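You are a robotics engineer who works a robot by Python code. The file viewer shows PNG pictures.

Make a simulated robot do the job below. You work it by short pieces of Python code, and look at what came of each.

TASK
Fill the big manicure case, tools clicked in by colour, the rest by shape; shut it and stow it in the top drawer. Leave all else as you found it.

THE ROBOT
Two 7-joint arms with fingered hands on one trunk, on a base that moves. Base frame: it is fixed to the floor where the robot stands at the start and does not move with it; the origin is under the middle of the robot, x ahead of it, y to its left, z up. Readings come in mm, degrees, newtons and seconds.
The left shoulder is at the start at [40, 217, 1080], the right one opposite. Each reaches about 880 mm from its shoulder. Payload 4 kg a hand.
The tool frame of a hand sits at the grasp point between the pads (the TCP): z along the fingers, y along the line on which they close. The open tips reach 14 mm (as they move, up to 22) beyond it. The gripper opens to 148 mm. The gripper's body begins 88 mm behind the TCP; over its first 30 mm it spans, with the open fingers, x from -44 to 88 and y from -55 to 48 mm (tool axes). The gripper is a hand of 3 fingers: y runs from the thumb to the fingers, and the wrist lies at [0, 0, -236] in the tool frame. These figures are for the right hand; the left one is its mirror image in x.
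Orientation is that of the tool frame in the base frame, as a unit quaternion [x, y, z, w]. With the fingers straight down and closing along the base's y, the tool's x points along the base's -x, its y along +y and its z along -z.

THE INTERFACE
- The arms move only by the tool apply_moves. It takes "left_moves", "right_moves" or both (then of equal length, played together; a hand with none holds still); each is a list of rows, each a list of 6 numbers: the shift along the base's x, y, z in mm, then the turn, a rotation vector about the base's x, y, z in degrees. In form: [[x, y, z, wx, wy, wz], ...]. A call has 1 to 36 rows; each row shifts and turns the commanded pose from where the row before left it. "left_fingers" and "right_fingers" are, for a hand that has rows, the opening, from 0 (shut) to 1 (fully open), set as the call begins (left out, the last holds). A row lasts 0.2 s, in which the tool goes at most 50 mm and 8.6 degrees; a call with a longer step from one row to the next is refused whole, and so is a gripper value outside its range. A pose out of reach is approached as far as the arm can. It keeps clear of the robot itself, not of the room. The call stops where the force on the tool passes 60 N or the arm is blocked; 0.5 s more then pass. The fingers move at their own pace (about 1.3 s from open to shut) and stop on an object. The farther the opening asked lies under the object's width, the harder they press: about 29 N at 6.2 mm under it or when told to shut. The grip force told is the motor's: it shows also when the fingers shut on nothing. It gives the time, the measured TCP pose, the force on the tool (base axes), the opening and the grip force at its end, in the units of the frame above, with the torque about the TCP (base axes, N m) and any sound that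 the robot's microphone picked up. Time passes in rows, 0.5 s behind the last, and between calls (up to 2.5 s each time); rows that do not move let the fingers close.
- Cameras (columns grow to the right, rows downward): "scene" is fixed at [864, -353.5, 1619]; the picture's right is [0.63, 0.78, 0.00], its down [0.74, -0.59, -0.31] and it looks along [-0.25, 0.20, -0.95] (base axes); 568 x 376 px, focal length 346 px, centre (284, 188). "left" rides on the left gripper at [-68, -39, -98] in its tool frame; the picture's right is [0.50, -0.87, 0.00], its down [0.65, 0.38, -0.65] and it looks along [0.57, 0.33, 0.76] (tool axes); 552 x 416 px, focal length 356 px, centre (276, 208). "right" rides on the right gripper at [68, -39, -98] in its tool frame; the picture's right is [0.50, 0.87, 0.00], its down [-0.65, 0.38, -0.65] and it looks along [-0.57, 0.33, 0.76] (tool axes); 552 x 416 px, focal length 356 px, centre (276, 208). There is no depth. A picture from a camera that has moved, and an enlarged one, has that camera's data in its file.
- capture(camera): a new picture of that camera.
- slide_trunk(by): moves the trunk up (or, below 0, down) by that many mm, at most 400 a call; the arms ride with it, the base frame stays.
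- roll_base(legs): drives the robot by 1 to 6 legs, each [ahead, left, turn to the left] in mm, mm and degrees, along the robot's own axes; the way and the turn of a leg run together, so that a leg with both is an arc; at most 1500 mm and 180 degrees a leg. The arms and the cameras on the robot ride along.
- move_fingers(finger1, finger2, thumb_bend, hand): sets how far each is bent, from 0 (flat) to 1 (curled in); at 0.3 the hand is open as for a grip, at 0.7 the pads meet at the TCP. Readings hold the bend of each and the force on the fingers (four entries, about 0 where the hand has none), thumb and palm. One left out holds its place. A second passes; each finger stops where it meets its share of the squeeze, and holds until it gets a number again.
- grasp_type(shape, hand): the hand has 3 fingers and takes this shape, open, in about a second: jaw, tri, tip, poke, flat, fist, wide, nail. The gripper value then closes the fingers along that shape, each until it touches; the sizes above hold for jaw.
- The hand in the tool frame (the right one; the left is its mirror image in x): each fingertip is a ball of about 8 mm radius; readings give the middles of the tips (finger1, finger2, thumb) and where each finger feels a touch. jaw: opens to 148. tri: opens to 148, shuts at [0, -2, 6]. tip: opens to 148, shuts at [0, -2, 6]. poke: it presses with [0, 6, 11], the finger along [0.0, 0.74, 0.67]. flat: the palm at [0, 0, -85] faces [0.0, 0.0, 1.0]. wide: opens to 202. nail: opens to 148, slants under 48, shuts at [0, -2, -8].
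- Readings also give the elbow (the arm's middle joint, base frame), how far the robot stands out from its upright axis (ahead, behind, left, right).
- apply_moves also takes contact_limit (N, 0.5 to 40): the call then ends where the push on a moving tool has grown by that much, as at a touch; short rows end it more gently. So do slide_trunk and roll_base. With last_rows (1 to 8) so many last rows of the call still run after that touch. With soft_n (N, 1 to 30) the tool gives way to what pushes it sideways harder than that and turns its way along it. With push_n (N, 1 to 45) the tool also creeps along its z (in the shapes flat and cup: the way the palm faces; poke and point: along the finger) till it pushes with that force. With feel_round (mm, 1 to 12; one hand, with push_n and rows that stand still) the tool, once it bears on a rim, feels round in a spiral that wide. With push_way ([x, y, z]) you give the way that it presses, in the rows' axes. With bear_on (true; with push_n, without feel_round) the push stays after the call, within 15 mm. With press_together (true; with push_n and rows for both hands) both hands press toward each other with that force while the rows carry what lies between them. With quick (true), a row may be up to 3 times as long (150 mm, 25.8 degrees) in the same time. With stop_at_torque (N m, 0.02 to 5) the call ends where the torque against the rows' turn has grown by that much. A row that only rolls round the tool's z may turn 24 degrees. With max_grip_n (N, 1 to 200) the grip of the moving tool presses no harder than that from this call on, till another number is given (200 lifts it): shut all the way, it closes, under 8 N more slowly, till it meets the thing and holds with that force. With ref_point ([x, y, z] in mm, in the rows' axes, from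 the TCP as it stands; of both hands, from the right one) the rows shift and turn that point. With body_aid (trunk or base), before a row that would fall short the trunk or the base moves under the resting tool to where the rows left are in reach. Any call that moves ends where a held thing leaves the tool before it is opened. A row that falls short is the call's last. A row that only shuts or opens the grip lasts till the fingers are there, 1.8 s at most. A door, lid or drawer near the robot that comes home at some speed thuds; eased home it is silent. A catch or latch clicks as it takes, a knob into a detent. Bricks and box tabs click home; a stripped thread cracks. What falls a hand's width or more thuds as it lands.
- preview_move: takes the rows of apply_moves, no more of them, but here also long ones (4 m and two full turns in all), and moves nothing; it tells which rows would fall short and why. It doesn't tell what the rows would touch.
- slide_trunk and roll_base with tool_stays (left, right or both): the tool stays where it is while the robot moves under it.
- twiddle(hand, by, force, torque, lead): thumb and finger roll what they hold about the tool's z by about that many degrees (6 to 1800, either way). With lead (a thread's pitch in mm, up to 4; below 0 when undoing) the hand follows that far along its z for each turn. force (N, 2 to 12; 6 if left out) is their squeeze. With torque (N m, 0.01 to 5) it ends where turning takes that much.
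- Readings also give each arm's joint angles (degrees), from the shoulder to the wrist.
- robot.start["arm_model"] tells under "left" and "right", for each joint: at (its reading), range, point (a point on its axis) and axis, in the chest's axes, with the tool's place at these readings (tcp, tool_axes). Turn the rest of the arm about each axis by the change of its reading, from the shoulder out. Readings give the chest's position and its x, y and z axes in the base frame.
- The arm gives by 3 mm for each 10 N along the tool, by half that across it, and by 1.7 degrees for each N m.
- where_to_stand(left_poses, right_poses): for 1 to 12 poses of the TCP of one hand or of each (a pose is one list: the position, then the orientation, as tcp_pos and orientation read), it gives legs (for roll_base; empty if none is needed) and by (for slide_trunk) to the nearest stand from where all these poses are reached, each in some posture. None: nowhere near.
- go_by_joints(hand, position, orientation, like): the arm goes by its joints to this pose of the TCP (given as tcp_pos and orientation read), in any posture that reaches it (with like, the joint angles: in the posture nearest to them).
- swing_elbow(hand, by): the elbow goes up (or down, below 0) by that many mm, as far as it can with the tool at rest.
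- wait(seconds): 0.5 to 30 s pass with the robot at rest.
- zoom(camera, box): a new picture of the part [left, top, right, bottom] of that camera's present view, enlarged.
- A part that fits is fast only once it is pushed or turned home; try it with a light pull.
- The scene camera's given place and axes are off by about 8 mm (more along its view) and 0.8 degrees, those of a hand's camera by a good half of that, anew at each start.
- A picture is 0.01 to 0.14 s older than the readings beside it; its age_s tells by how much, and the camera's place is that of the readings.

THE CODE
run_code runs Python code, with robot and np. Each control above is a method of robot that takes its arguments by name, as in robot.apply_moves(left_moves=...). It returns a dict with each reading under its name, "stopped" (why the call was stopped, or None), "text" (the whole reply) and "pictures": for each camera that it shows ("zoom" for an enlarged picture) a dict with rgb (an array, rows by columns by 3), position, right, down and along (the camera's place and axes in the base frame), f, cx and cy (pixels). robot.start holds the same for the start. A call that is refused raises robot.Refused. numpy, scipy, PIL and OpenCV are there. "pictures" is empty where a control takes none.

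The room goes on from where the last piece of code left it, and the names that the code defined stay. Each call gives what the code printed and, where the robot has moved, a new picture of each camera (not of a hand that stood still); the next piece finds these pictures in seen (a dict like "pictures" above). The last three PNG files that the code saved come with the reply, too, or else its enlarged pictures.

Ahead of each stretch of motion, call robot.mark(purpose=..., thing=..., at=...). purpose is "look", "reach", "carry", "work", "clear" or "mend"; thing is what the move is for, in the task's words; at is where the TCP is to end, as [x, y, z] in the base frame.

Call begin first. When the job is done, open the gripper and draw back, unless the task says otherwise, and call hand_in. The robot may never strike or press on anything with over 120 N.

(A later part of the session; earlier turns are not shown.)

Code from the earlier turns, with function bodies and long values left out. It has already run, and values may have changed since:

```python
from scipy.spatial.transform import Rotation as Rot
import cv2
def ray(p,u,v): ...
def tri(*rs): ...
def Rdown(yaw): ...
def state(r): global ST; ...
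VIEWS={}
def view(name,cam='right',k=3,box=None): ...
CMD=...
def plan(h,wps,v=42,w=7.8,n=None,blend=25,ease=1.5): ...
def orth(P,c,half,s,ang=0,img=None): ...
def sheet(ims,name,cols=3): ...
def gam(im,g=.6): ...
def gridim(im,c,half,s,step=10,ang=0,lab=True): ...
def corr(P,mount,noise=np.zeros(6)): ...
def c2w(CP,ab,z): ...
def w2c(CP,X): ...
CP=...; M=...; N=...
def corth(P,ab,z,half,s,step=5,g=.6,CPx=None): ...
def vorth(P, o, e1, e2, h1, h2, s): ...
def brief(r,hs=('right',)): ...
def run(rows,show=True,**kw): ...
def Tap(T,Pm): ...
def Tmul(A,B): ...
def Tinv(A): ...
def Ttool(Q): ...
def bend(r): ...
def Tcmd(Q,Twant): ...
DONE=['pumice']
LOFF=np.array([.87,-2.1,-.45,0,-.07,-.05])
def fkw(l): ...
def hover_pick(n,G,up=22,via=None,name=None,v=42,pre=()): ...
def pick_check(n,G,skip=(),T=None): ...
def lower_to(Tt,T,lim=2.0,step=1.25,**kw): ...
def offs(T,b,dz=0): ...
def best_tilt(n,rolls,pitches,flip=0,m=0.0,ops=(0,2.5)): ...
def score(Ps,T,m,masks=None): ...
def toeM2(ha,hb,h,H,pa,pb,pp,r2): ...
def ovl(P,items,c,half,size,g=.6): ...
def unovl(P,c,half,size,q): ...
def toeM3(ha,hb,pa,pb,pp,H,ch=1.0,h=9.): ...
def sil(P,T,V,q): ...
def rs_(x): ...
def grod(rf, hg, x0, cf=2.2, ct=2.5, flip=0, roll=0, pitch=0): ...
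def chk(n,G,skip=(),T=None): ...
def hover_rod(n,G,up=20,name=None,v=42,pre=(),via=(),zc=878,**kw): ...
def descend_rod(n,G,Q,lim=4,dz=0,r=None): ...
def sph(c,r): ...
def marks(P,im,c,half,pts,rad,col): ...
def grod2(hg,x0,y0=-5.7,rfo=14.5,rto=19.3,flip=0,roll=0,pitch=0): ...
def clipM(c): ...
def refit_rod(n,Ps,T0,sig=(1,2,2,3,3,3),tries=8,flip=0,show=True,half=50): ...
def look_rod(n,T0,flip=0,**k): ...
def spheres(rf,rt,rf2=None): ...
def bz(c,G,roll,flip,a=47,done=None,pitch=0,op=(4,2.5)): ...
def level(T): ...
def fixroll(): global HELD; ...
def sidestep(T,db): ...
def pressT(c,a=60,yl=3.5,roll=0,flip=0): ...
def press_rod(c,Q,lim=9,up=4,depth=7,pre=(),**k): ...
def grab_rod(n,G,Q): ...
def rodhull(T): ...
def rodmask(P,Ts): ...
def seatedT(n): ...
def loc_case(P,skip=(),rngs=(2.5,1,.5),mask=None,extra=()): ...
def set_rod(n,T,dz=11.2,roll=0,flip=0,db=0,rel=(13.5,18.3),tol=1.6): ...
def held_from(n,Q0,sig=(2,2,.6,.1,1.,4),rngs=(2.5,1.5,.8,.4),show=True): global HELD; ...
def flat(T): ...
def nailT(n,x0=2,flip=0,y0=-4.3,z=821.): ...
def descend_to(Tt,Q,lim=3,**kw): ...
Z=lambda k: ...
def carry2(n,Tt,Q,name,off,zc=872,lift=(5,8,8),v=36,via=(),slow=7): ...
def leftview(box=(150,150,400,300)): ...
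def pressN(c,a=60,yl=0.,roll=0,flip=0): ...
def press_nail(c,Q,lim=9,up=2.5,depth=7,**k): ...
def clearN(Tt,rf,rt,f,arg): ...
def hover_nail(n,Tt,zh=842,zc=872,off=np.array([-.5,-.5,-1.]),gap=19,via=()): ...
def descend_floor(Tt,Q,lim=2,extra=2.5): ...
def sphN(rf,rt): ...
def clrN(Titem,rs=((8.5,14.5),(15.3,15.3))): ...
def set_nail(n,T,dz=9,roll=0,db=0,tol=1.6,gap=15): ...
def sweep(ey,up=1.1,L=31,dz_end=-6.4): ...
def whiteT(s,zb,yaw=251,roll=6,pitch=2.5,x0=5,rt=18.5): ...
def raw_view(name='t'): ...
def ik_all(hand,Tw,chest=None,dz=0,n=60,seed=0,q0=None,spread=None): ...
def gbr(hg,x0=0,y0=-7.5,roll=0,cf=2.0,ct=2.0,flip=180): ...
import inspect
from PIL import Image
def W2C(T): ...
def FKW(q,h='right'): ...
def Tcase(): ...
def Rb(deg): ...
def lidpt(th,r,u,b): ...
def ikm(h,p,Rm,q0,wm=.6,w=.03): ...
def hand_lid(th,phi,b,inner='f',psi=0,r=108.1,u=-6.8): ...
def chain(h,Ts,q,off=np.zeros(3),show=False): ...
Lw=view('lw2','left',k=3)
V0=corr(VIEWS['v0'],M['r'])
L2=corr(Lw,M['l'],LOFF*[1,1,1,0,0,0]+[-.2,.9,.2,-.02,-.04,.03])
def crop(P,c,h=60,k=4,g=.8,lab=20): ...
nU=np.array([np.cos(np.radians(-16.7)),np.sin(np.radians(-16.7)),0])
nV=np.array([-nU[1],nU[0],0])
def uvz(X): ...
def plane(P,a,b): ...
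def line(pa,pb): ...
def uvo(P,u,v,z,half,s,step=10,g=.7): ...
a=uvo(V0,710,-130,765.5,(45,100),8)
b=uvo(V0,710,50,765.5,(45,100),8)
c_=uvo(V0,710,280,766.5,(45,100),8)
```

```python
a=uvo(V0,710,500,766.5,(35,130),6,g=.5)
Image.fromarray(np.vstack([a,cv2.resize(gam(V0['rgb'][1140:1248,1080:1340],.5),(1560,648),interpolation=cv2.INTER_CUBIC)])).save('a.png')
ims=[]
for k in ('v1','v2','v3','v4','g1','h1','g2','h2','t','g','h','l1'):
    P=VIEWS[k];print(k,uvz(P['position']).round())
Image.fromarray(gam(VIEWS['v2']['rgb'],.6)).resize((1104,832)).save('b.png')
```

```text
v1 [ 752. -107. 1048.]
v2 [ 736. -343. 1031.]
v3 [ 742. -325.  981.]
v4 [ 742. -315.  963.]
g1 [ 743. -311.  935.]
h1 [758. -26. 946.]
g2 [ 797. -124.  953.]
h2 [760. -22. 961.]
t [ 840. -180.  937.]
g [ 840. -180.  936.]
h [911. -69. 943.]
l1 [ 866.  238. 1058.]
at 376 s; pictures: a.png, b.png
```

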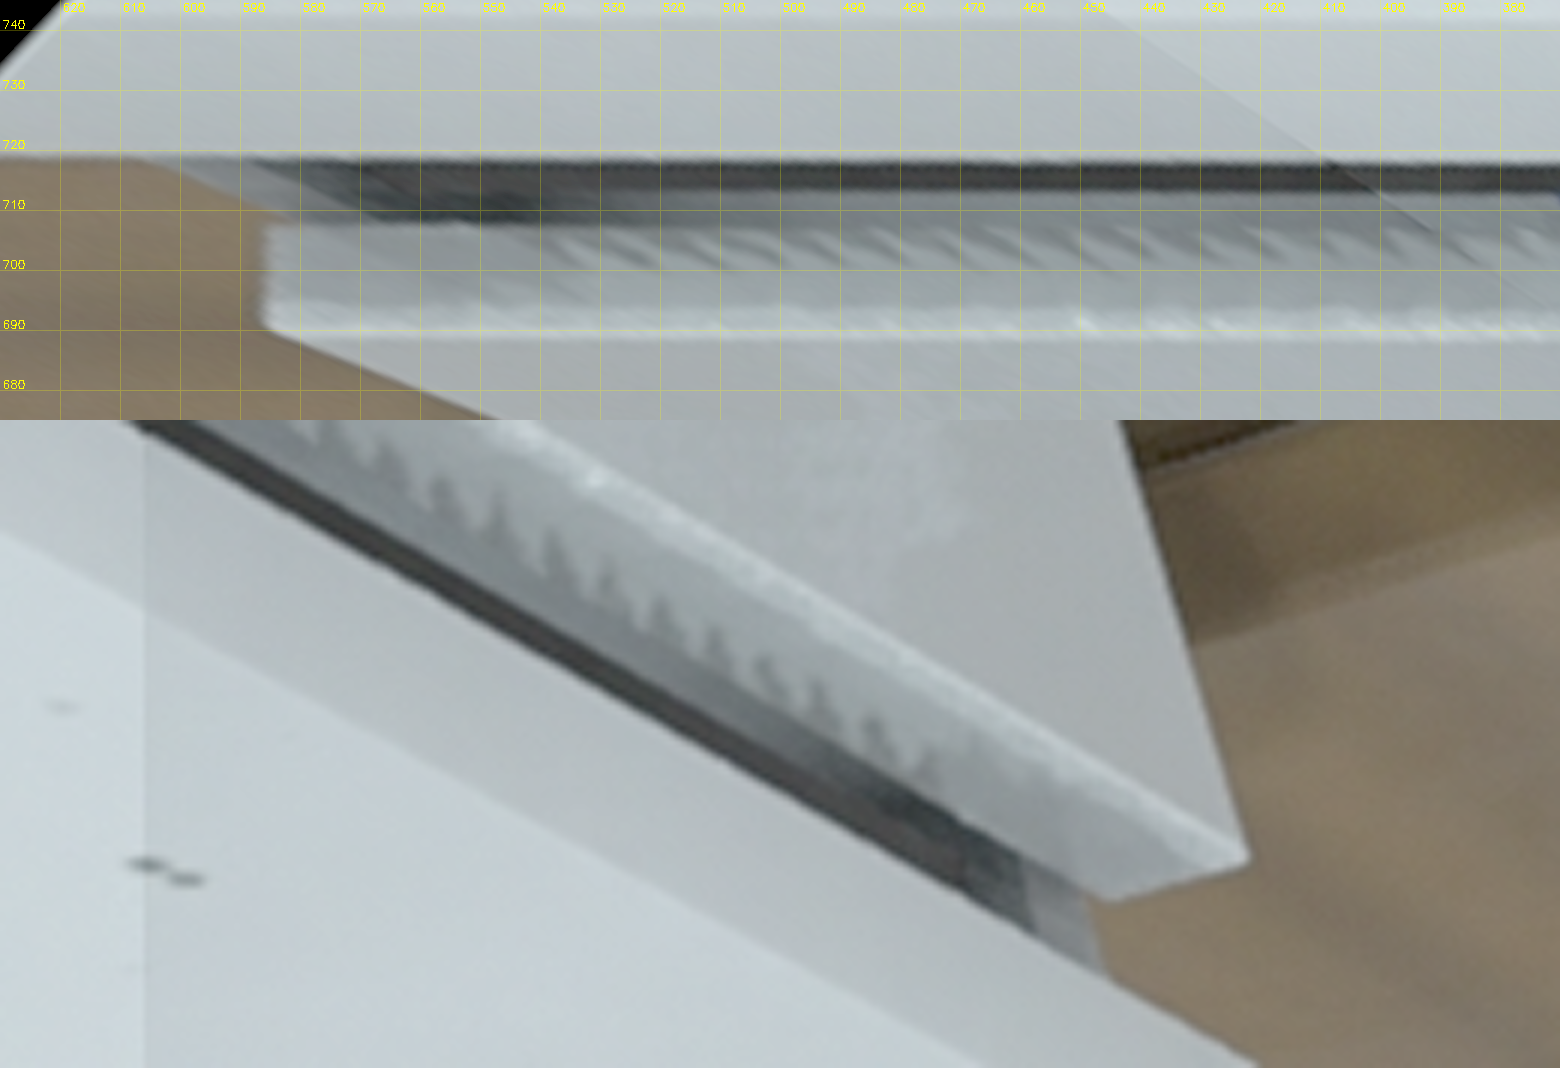

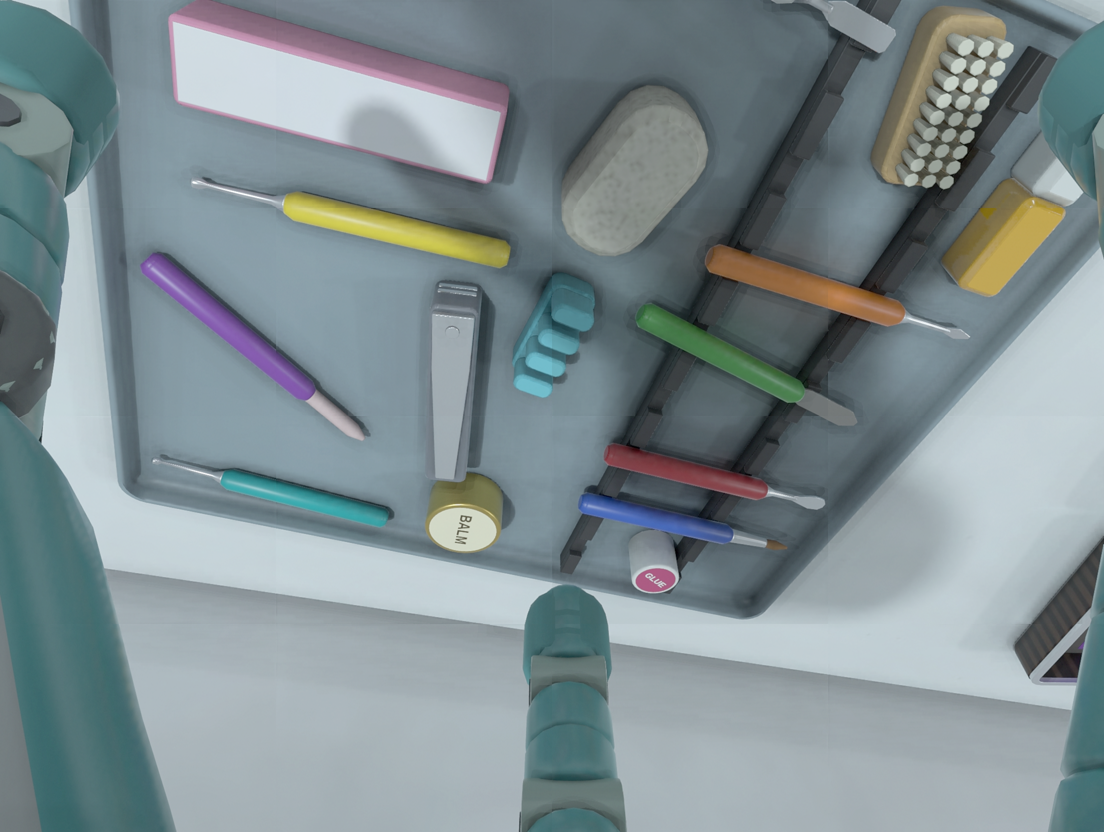

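```python
def hand_at(th,phi,r,u,ft,b=0):
    R=Rb(phi)*Rdown(90);return Tmul(Tcase(),(lidpt(th,r,u,b)-R.apply(ft),R))
TH=np.array([0,-18,3.9]);FG=np.array([0,5,3.9])
Ts=[hand_at(0,-8,133,25,TH),hand_at(0,-8,130.5,-11,TH)]+[hand_at(th,ph,126,-14.5,TH) for th,ph in((30,-8),(60,-4),(90,0))]+[hand_at(th,ph,126,5,FG) for th,ph in((105,12),(120,22),(140,22),(160,20),(180,18))]
o_,q=chain('right',Ts,np.array(ST['right_joint angles']),show=True);print(o_)
p0,R0_=CMD['right']
wps=[(p0+[0,0,45],None)]+[(T[0],T[1]) for T in Ts]
rows=plan('right',wps,v=45,blend=3,ease=0);print(len(rows))
print(robot.preview_move(right_moves=rows.tolist())['text'])
S=corr(view('s2','scene',k=6,box=[355,275,435,335]),np.zeros(6),N['s'])
Image.fromarray(corth(S,[130,0],813,(35,55),12,5,.6)).save('a.png')
```

```text
[  87.   18.  -79.   53. -140.  129.   -8.] 0 [ 775. -331. 1071.]
     [  83.   19.  -78.   54. -140.  125.   -6.] 0 [ 773. -334. 1048.]
     [  89.   21.  -79.   60. -139.  132.   -5.] 0 [ 770. -348. 1085.]
     [  92.   28.  -76.   78. -139.  137.    4.] 0 [ 756. -388. 1104.]
     [  92.   33.  -71.   99. -139.  141.   16.] 0 [ 739. -421. 1105.]
     [  90.   37.  -68.  118. -145.  138.   30.] 0 [ 728. -442. 1094.]
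     [  90.   39.  -70.  133. -150.  136.   43.] 0 [ 721. -452. 1090.]
     [  88.   39.  -74.  141. -151.  135.   52.] 0 [ 721. -453. 1079.]
     [  85.   39.  -79.  144. -152.  130.   58.] 2 [ 720. -453. 1062.]
     [  81.   40.  -86.  144. -155.  124.   62.] 0 [ 715. -457. 1040.]
[(0, 24), (0, 24), (0, 25), (0, 25), (0, 23), (0, 19), (0, 11), (0, 3), (2, 0), (0, 0)]
16
right hand would fall short: row 15 (row 15: joint 4 at its end (1 is at the shoulder); short by 9.0 mm and 0.0 degrees; another posture of the arm reaches the last pose; with body_aid the robot looks for a place from which the rows are in reach)
right fingertips at the last pose, as now bent (base frame): [[745.0, -200.0, 826.0], [746.0, -171.0, 826.0], [775.0, -187.0, 836.0]]
at 376 s; pictures: scene, a.png
```

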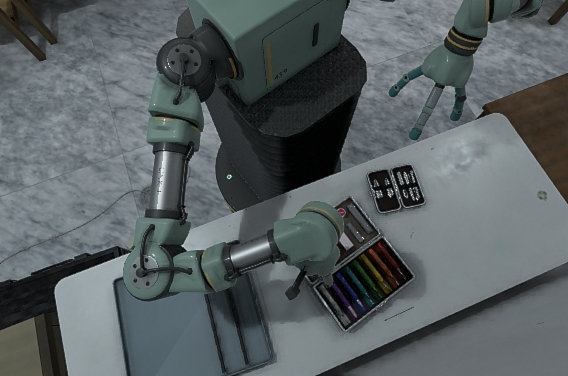

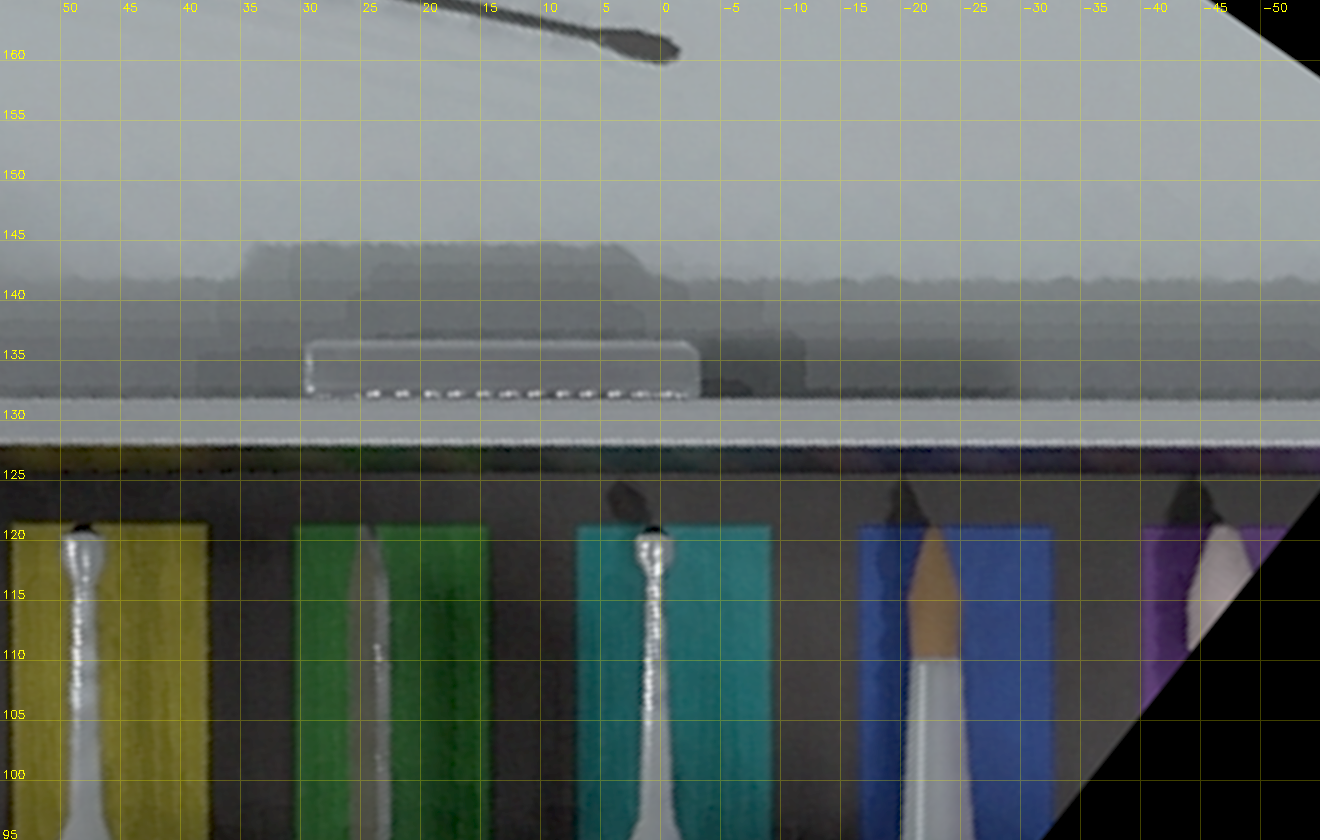

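```python
Th=hand_at(0,-8,138,20,TH);off=np.array([1.5,-1.,0])
robot.mark(purpose='reach',thing='lid of the big manicure case',at=Th[0].tolist())
p0,R0_=CMD['right']
rows=np.r_[[[0,0,4,0,0,0],[0,0,8,0,0,0]]];CMD['right']=[p0+[0,0,12],R0_]
rows=np.r_[rows,plan('right',[(p0+[0,0,42],None),(Th[0]-off+[-8,0,22],Th[1]),(Th[0]-off,Th[1])],v=38,blend=20,ease=1.5)];CMD['right']=[p0,R0_]
r=run({'right':rows})
if not r['stopped']:
    r=state(robot.move_fingers(hand='right',finger1=.1,finger2=.1,thumb_bend=bend(18)));brief(r)
    print(ST['right_joint angles'])
Image.fromarray(np.zeros((8,8,3),np.uint8)).save('s.png')
```

```text
right t 378.9 tcp [ 994.73 -200.8   860.41] err [ 2.25 -0.72 -0.26] rot [ 0.02  0.   -0.07] F [0.5, 0.6, 0.1] gap 19.6 grip 0.1 stopped None
   tips [[15.2, 7.8, 6.0], [-14.9, 9.2, 5.5], [0.0, -22.9, 6.4]] ff [0.1, 0.1, 0.0, 0.0, 0.0, 0.0]
right t 380.4 tcp [ 994.65 -201.16  860.33] err [ 2.17 -1.08 -0.34] rot [ 0.02  0.02 -0.11] F [-0.03, -0.07, -0.05] gap 41.1 grip 0.0 stopped None
   tips [[38.0, 22.5, 12.0], [-39.6, 23.5, 11.7], [0.5, -18.6, 6.3]] ff [0.0, 0.0, 0.0, 0.1, 0.1, 0.0]
[88.4, 18.6, -82.0, 52.9, -135.4, 126.1, -6.0]
at 380 s; pictures: scene, right, s.png
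```

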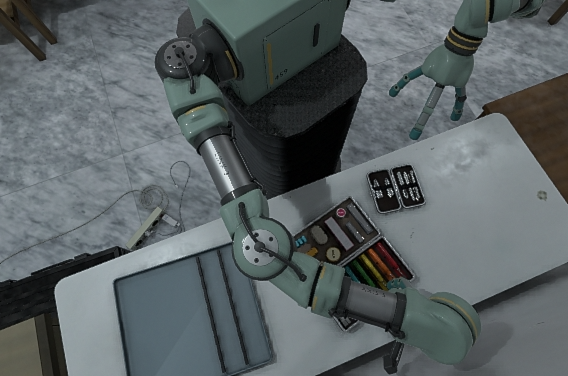

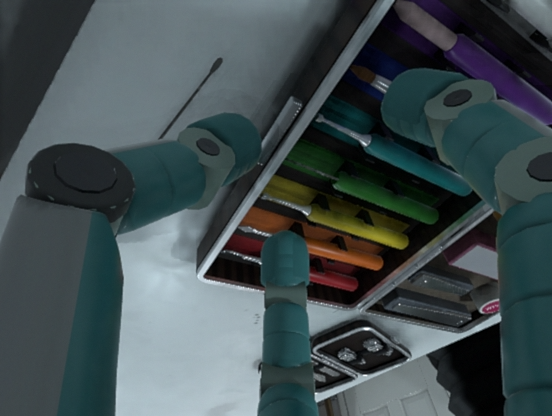

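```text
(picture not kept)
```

```python
r=state(robot.wait(seconds=1.0));brief(r);print(ST['right_bend'])
P=view('h',k=4)
Q=loc_case(corr(P,M['r']),skip=DONE,rngs=(4,2,1,.5));print('tool-cmd',Ttool(Q)[0]-CMD['right'][0],w2c(CP,Q['position']),Q['position'][2])
Image.fromarray(gam(P['rgb'][100:1100,600:1700],.6)).save('a.png')
```

```text
right t 381.4 tcp [ 994.64 -201.06  860.34] err [ 2.16 -0.99 -0.33] rot [ 0.03  0.03 -0.1 ] F [0.09, -0.1, 0.15] gap 63.3 grip 0.1 stopped None
   tips [[58.8, 33.5, 9.9], [-58.1, 34.6, 10.4], [0.5, -18.6, 6.3]] ff [0.0, 0.1, 0.1, 0.0, 0.1, 0.1]
[0.38, 0.37, 0.64]
loc case [-0.03 -2.25 -1.59] [-0.01 -0.17 -0.02] n 474 med 0.03
tool-cmd [ 1.83 -3.25 -1.77] [[173.3  -61.77]] 949.0083637393154
at 381 s; pictures: scene, right, a.png
```

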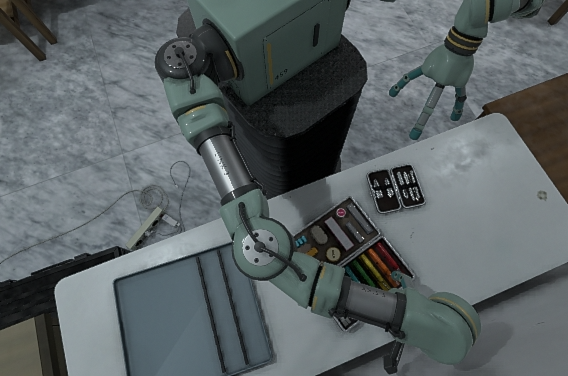

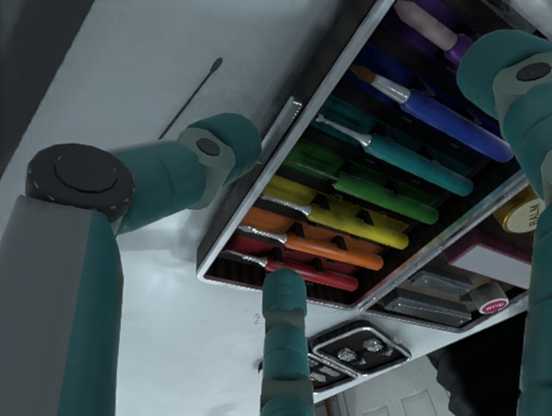

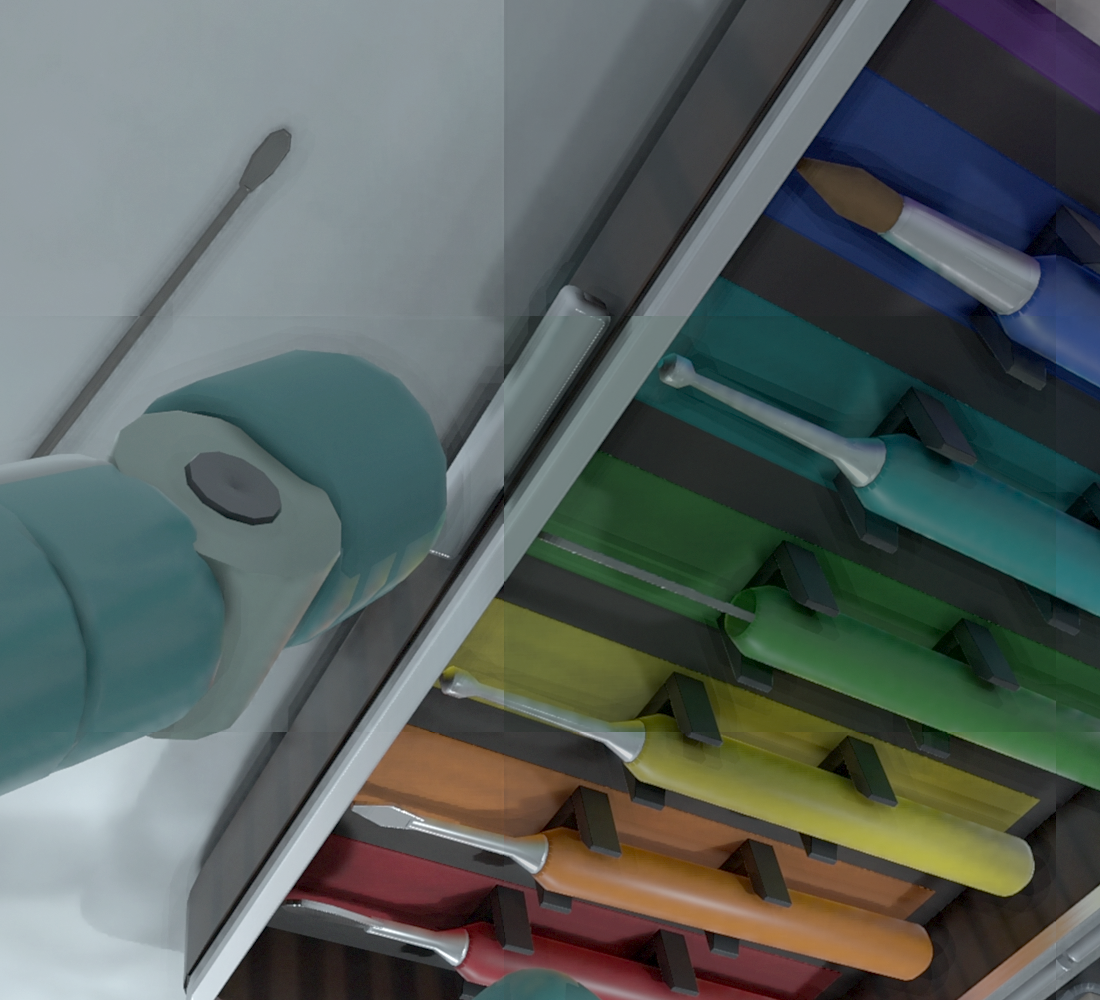

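```python
ea=np.array([np.cos(np.radians(CP[2])),np.sin(np.radians(CP[2])),0]);eb=np.array([-ea[1],ea[0],0]);ez=np.array([0,0,1.])
def vgrid(P,o,e1,e2,h1,h2,s,c1,c2,step=2,g=.6):
    im=np.ascontiguousarray(gam(vorth(P,o,e1,e2,h1,h2,s),g));ov=im.copy()
    for x in np.arange(np.ceil((c1-h1)/step)*step,c1+h1,step):
        X=int((x-c1+h1)*s);cv2.line(ov,(X,0),(X,im.shape[0]),(255,255,0),1);cv2.putText(im,'%g'%x,(X+2,12),0,.4,(255,255,0),1);cv2.putText(ov,'%g'%x,(X+2,12),0,.4,(255,255,0),1)
    for y in np.arange(np.ceil((c2-h2)/step)*step,c2+h2,step):
        Y_=int((c2+h2-y)*s);cv2.line(ov,(0,Y_),(im.shape[1],Y_),(255,255,0),1);cv2.putText(im,'%g'%y,(2,Y_-2),0,.4,(255,255,0),1);cv2.putText(ov,'%g'%y,(2,Y_-2),0,.4,(255,255,0),1)
    return cv2.addWeighted(im,.75,ov,.25,0)
a=vgrid(Q,c2w(CP,[118.5,-12],822)[0],eb,ez,20,17,20,-12,822)
b=vgrid(Q,c2w(CP,[120,-16.2],826)[0],ea,ez,14,17,20,120,826)
sheet([a,np.pad(b,((0,0),(0,240),(0,0)))],'a.png',2)
Image.fromarray(corth(Q,[119,-5],834.3,(12,30),24,2,.6)).save('b.png')
```

```text
at 381 s; pictures: a.png, b.png
```

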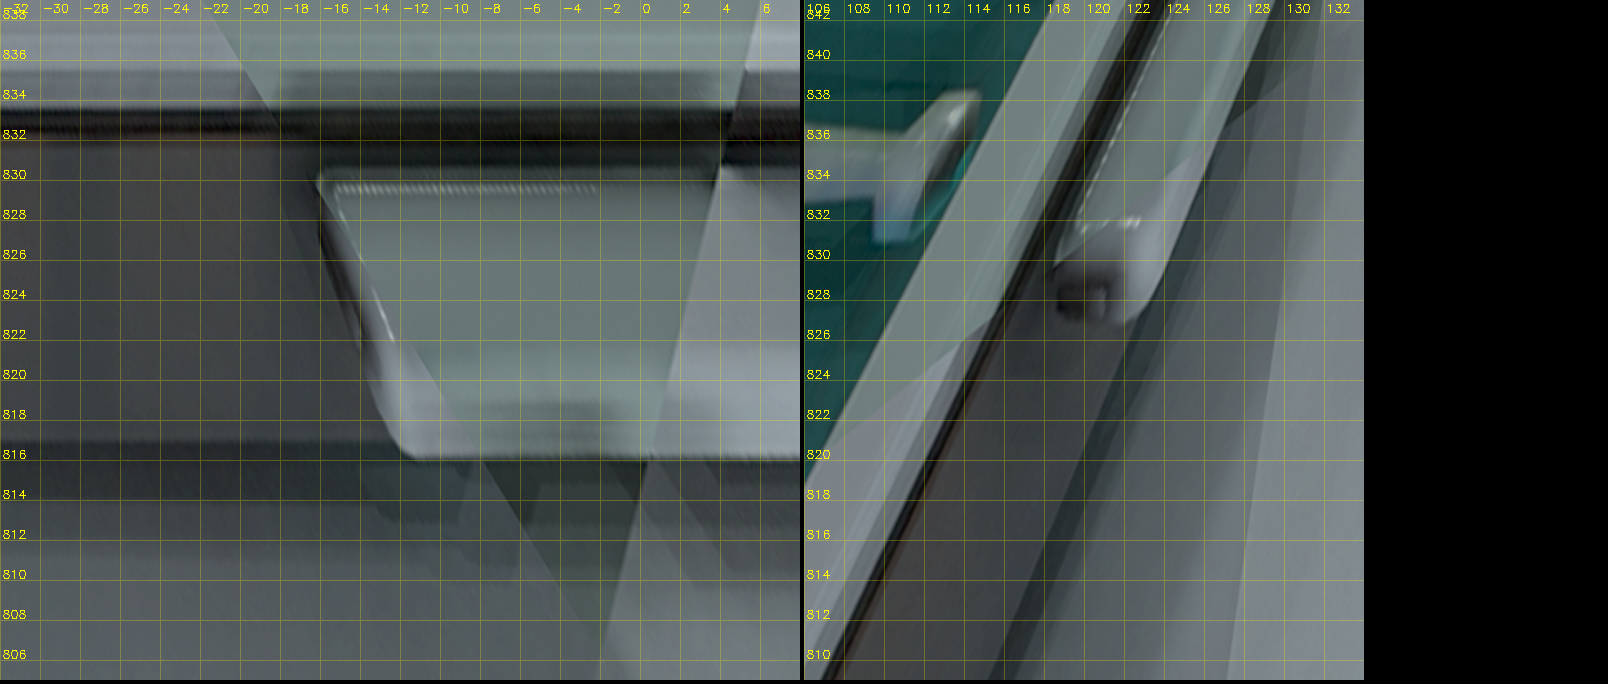

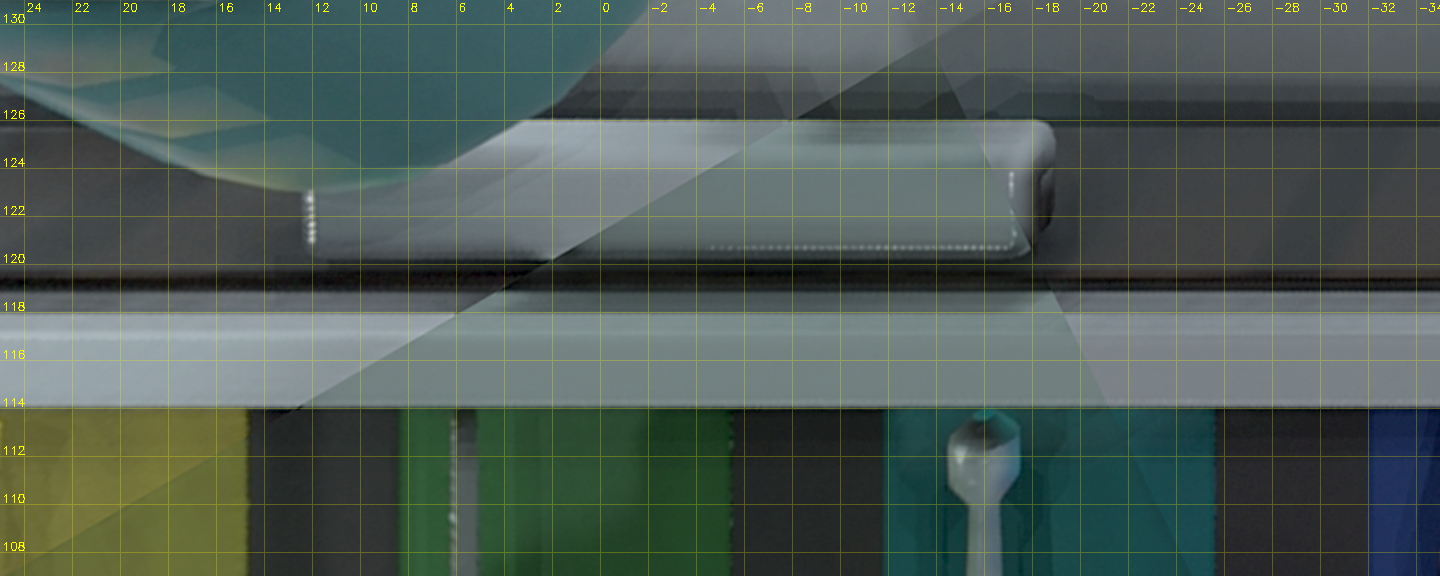

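```python
r=state(robot.wait(seconds=0.5));print(ST['right_bend'],ST['right_fingertips'])
if max(ST['right_bend'][:2])>.16:
    r=state(robot.wait(seconds=(max(ST['right_bend'][:2])-.1)/.125));print(ST['right_bend'],ST['right_fingertips'])
tips=np.array(ST['right_fingertips'])-[0,0,2.3];TH=np.array([0.5,-18.6,4.0])
def incase(Tt,pts): return Tap(Tinv(Tcase()),Tap(Tt,pts))
Tw=hand_at(0,-8,133,-12.5,TH);print('tips at target',incase(Tw,tips))
if incase(Tw,tips)[:2,2].min()>843:
    p,R=Tcmd(Q,Tw);p0=CMD['right'][0]
    robot.mark(purpose='reach',thing='lid of the big manicure case',at=p.tolist())
    rows=np.r_[plan('right',[([p[0],p[1],p0[2]-12],R),(p+[0,0,4],R)],v=5,w=4,blend=4,ease=0),np.tile([0,0,-1.0,0,0,0],(5,1))]
    r=run({'right':rows},contact_limit=1.5)
    P=view('h',k=4);Q=loc_case(corr(P,M['r']),skip=DONE,rngs=(4,2,1,.5));print('tool-cmd',Ttool(Q)[0]-CMD['right'][0])
    print(incase(Ttool(Q),np.array(ST['right_fingertips'])-[0,0,2.3]))
Image.fromarray(gam(P['rgb'][100:1100,500:1600],.6)).save('a.png')
```

```text
[0.32, 0.31, 0.65] [[68.1, 40.2, 6.6], [-69.1, 40.0, 6.7], [0.5, -18.6, 6.3]]
[0.1, 0.1, 0.64] [[91.1, 51.7, -7.2], [-90.1, 51.7, -7.0], [-0.1, -14.5, 2.3]]
tips at target [[ 66.06 -90.6  844.95]
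 [ 66.04  90.6  844.75]
 [130.3    0.6  826.33]]
right t 385.9 tcp [ 988.57 -196.48  834.39] err [0. 0. 0.] rot [ 0.1   0.23 -0.2 ] F [1.9, 0.0, 0.4] gap 95.9 grip 1.0 stopped stopped in row 9 (right hand): the force on the tool changed by as much as was asked; the commanded pose now lies on the row's line, as far along as the tool got
   tips [[91.1, 51.7, -7.2], [-90.1, 51.7, -7.0], [0.5, -11.2, 0.4]] ff [0.0, 0.1, 0.1, 0.0, 2.0, 0.1]
  >> right_touch: [-, -, [0.2, -8.1, 4.6]]
  >> stopped in row 9 (right hand): the force on the tool changed by as much as was asked; the commanded pose now lies on the row's line, as far along as the tool got
loc case [ 0.98 -2.46 -1.46] [ 0.   -0.1  -0.02] n 450 med 0.05
tool-cmd [ 0.8  -2.48 -1.38]
[[ 66.78 -89.21 849.63]
 [ 67.07  91.99 849.63]
 [128.13   1.3  833.31]]
at 386 s; pictures: scene, right, a.png
```

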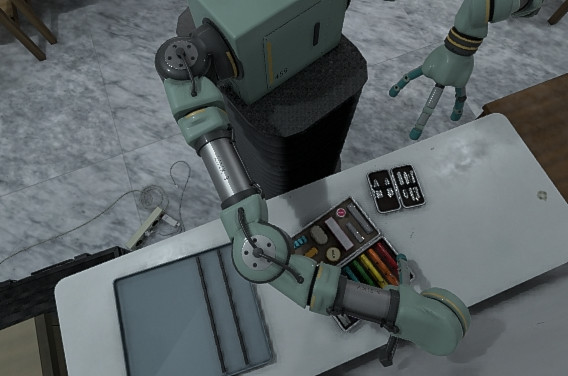

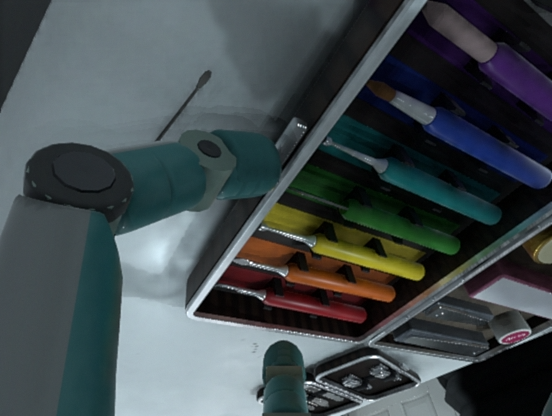

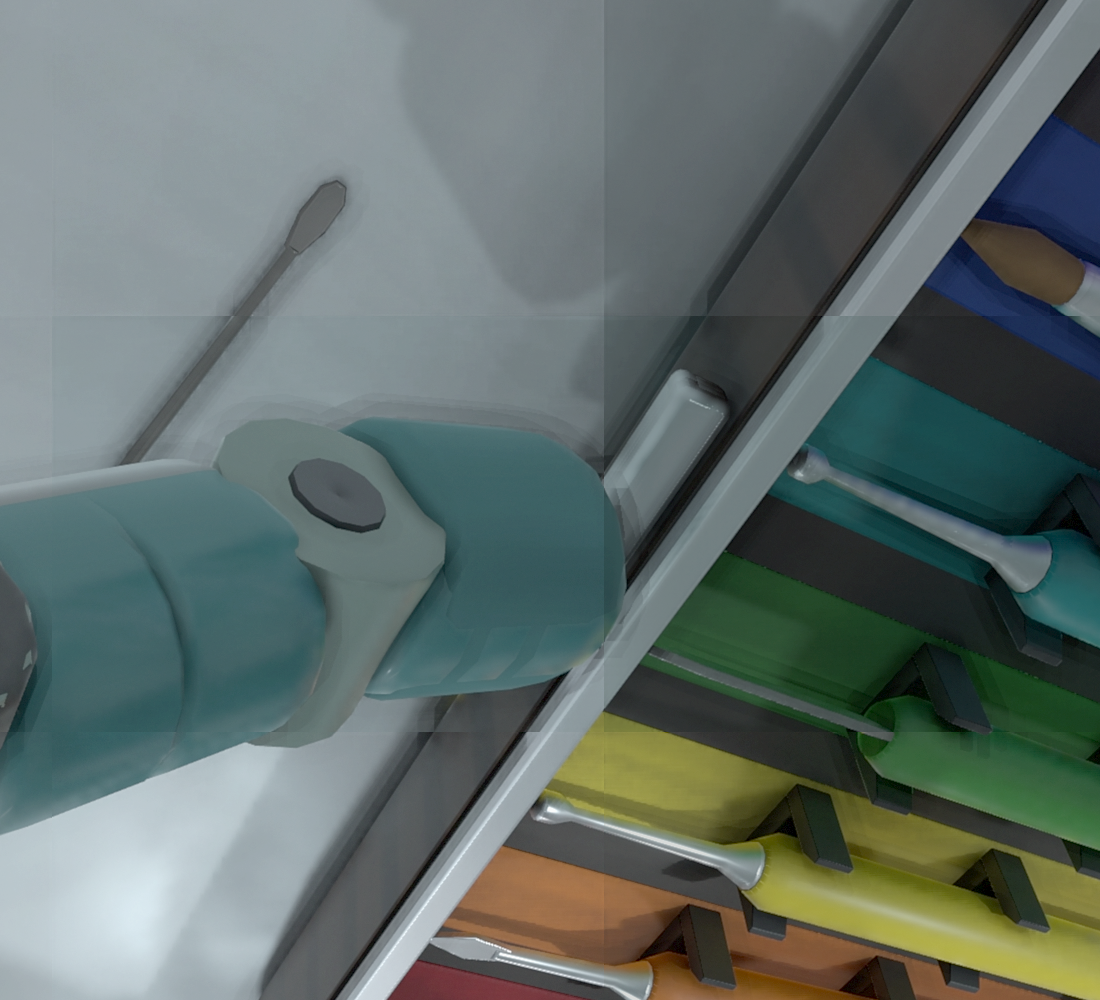

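```python
now=Ttool(Q);tip=Tap(now,np.array(ST['right_fingertips'][2]));dR=Rot.from_rotvec(eb*np.radians(4))
newp=tip+ea*7+[0,0,-1]+dR.apply(now[0]-tip)
d=np.r_[newp-now[0],np.degrees(dR.as_rotvec())];print(d)
robot.mark(purpose='reach',thing='lid of the big manicure case',at=(CMD['right'][0]+d[:3]).tolist())
r=run({'right':np.array([d*.3,d*.4,d*.3])})
print(ST['right_bend'],ST['right_joint angles'])
r=state(robot.wait(seconds=1.0));print(ST['right_bend'],ST['right_fingertips'],ST['right_shape'])
P=view('h',k=4);Q=loc_case(corr(P,M['r']),skip=DONE,rngs=(4,2,1,.5));print('tool-cmd',Ttool(Q)[0]-CMD['right'][0])
print(incase(Ttool(Q),np.array(ST['right_fingertips'])))
L=view('lx','left',k=6,box=[340,150,432,250])
Image.fromarray(gam(P['rgb'][100:1100,300:1400],.6)).save('a.png');Image.fromarray(gam(L['rgb'],.7)).save('b.png')
```

```text
[ 7.15 -0.47 -0.24  0.26  3.99  0.  ]
right t 387.2 tcp [ 996.93 -197.07  834.45] err [ 1.21 -0.12  0.3 ] rot [-0.12 -0.14 -0.32] F [0.0, -0.8, 0.8] gap 98.2 grip 0.0 stopped None
   tips [[91.1, 51.7, -7.2], [-90.1, 51.7, -7.0], [0.0, -15.4, 1.5]] ff [0.0, 0.1, 0.1, 0.0, 0.0, 0.0]
[0.1, 0.1, 0.65] [85.8, 14.6, -81.4, 44.1, -137.2, 127.3, -11.5]
[0.1, 0.1, 0.64] [[91.1, 51.7, -7.2], [-90.1, 51.7, -7.0], [0.5, -14.3, 1.0]] fingers
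loc case [ 1.28 -2.47 -1.9 ] [-0.13 -0.17 -0.11] n 431 med 0.04
tool-cmd [ 2.26 -2.25 -1.37]
[[ 76.05 -88.85 850.44]
 [ 76.39  92.35 850.15]
 [139.17   1.6  828.88]]
at 388 s; pictures: scene, right, a.png, b.png
```

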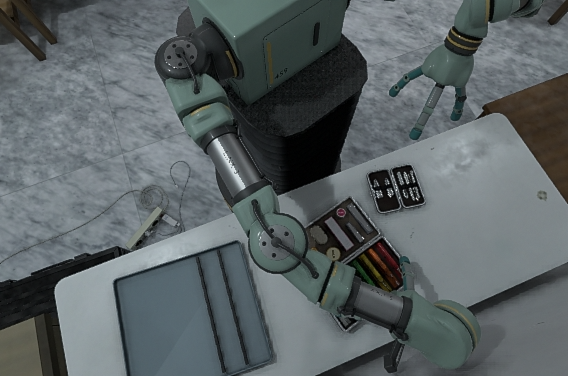

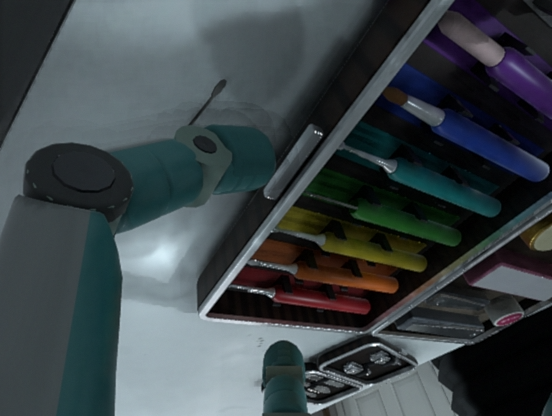

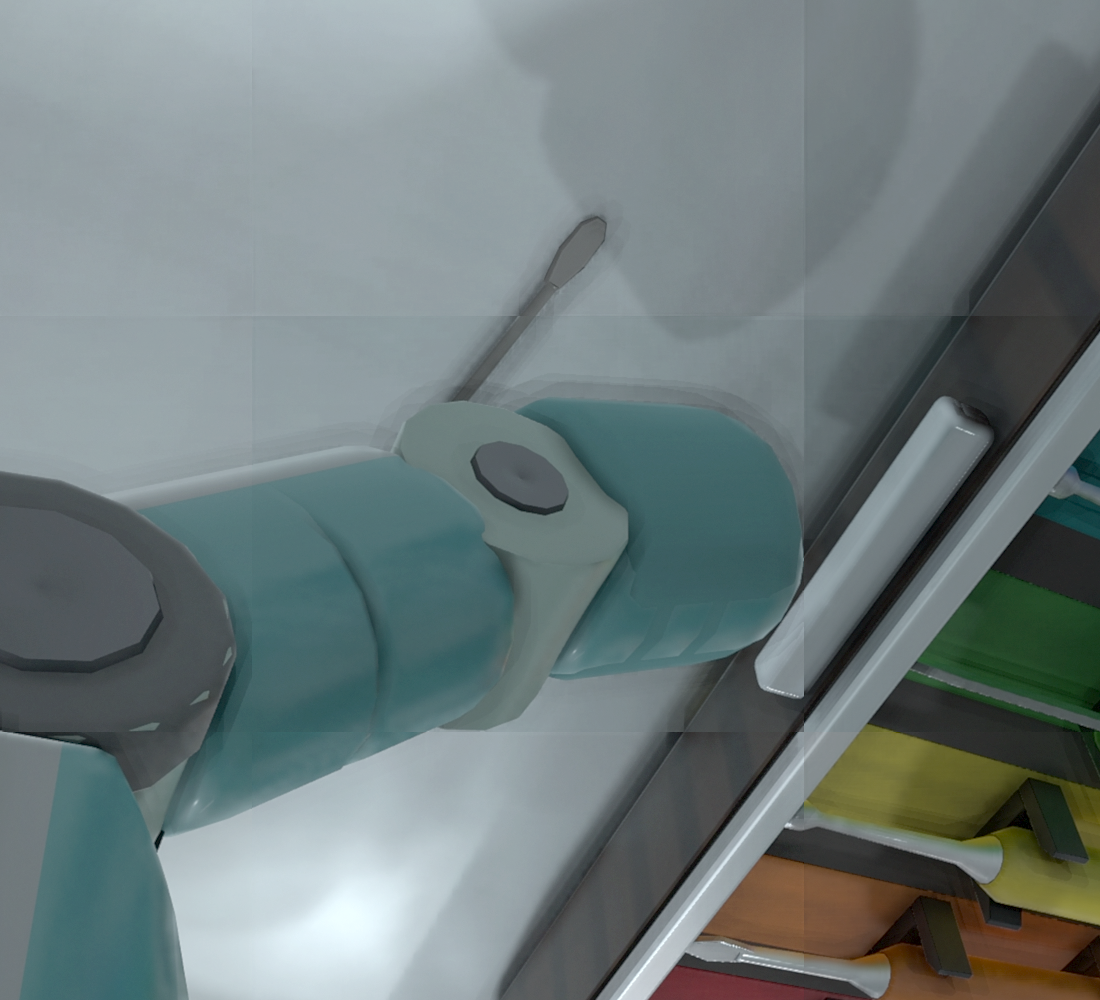

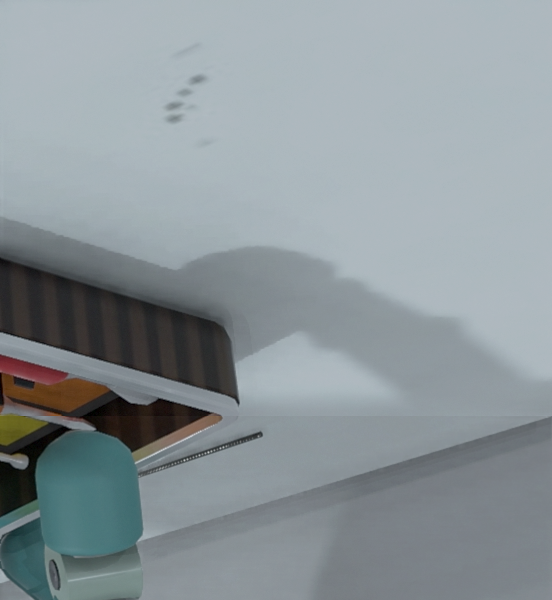

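```python
rows=np.array([np.r_[-ea*s+[0,-.3*(s>1),dz],0,0,0] for s,dz in((2,-2),(2,-2),(1.5,-1.5),(0,-1),(0,-1),(0,-.8),(0,-.8),(0,-.8),(0,-.8))])
r=run({'right':rows},contact_limit=1.5)
P=view('h',k=4);Q=loc_case(corr(P,M['r']),skip=DONE,rngs=(4,2,1,.5));print('tool-cmd',Ttool(Q)[0]-CMD['right'][0])
print(incase(Ttool(Q),np.array(ST['right_fingertips'])))
def touches(Q):
    t=ST.get('right_touch');print(t)
    import re
    if isinstance(t,str): pts=[list(map(float,m.split(','))) for m in re.findall(r'\[([-\d., ]+)\]',t) if m.count(',')==2 and re.search(r'\d',m)]
    else: pts=[x for x in (t or []) if isinstance(x,(list,tuple))]
    return incase(Ttool(Q),np.array(pts)) if pts else None
print(touches(Q) if 'right_touch' in r else None)
Image.fromarray(gam(P['rgb'][100:1100,300:1400],.6)).save('a.png')
```

```text
right t 390.7 tcp [ 990.3  -197.72  823.23] err [0. 0. 0.] rot [-0.03 -0.17 -0.34] F [1.0, -0.5, -0.2] gap 96.7 grip 0.3 stopped stopped in row 9 (right hand): the force on the tool changed by as much as was asked; the commanded pose now lies on the row's line, as far along as the tool got
   tips [[91.1, 51.7, -7.2], [-90.1, 51.7, -7.0], [-0.8, -12.5, 2.3]] ff [0.1, 0.1, 0.0, 0.0, 0.1, 0.1]
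  >> stopped in row 9 (right hand): the force on the tool changed by as much as was asked; the commanded pose now lies on the row's line, as far along as the tool got
loc case [ 2.55 -2.87 -0.89] [-0.01 -0.13 -0.11] n 360 med 0.03
tool-cmd [ 2.22 -2.96 -0.75]
[[ 70.66 -90.67 840.1 ]
 [ 71.07  90.53 839.82]
 [131.81   1.06 817.68]]
None
at 391 s; pictures: scene, right, a.png
```

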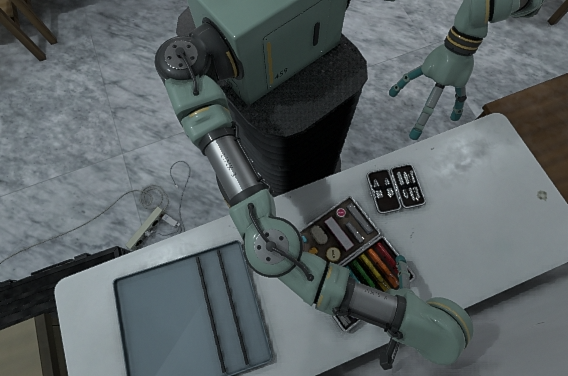

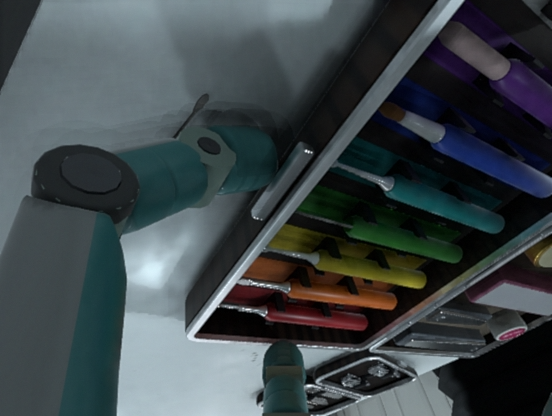

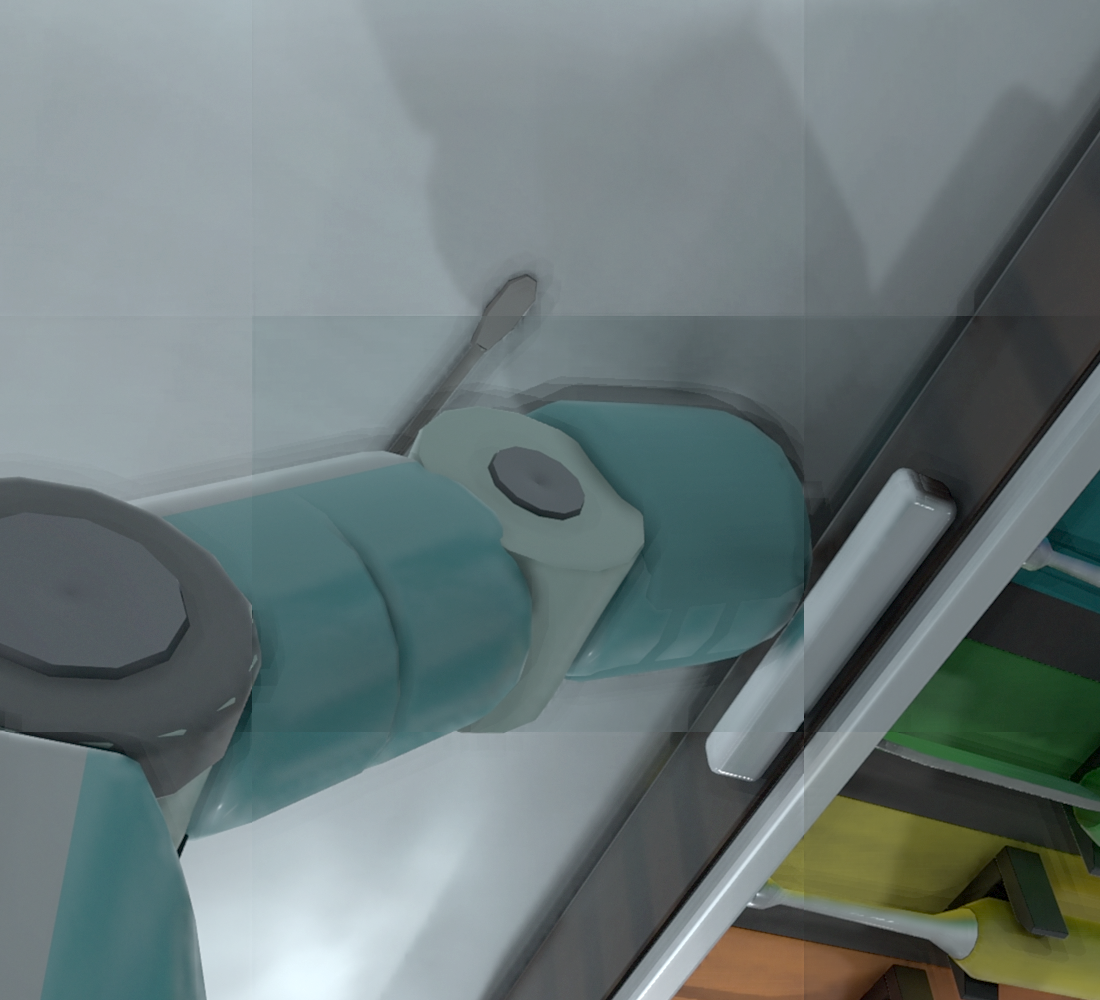

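```python
robot.mark(purpose='work',thing='lid of the big manicure case',at=(CMD['right'][0]-ea*7+[0,0,4]).tolist())
rows=np.array([np.r_[-ea*s+[0,0,dz],0,0,0] for s,dz in((1.5,.5),(1.3,.2),(1.2,.2),(1.,.3),(1.,.5),(.7,1.),(.4,1.5))])
r=run({'right':rows},contact_limit=3)
P=view('h',k=4);Q=loc_case(corr(P,M['r']),skip=DONE,rngs=(4,2,1,.5));print('tool-cmd',Ttool(Q)[0]-CMD['right'][0])
print(incase(Ttool(Q),np.array(ST['right_fingertips'])))
print(touches(Q) if 'right_touch' in r else None)
L=view('lx','left',k=6,box=[280,160,420,270])
Image.fromarray(gam(P['rgb'][100:1100,300:1400],.6)).save('a.png');Image.fromarray(gam(L['rgb'],.7)).save('b.png')
```

```text
right t 392.8 tcp [ 982.39 -197.28  828.31] err [-0.82 -0.02  0.88] rot [-0.09 -0.12 -0.16] F [0.9, -0.5, -1.1] gap 96.2 grip 0.1 stopped None
   tips [[91.1, 51.7, -7.2], [-90.1, 51.7, -7.0], [-0.3, -12.6, -0.8]] ff [0.0, 0.0, 0.0, 0.1, 0.5, 0.0]
  >> right_touch: [-, -, [-0.2, -4.3, 1.2]]
loc case [ 0.01 -2.04 -0.9 ] [-0.05 -0.07  0.05] n 350 med 0.04
tool-cmd [-0.87 -1.95  0.09]
[[ 60.44 -89.88 845.18]
 [ 60.78  91.32 844.82]
 [122.28   1.37 825.74]]
[None, None, [-0.2, -4.3, 1.2]]
[[113.75   1.29 825.47]]
at 393 s; pictures: scene, right, a.png, b.png
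```

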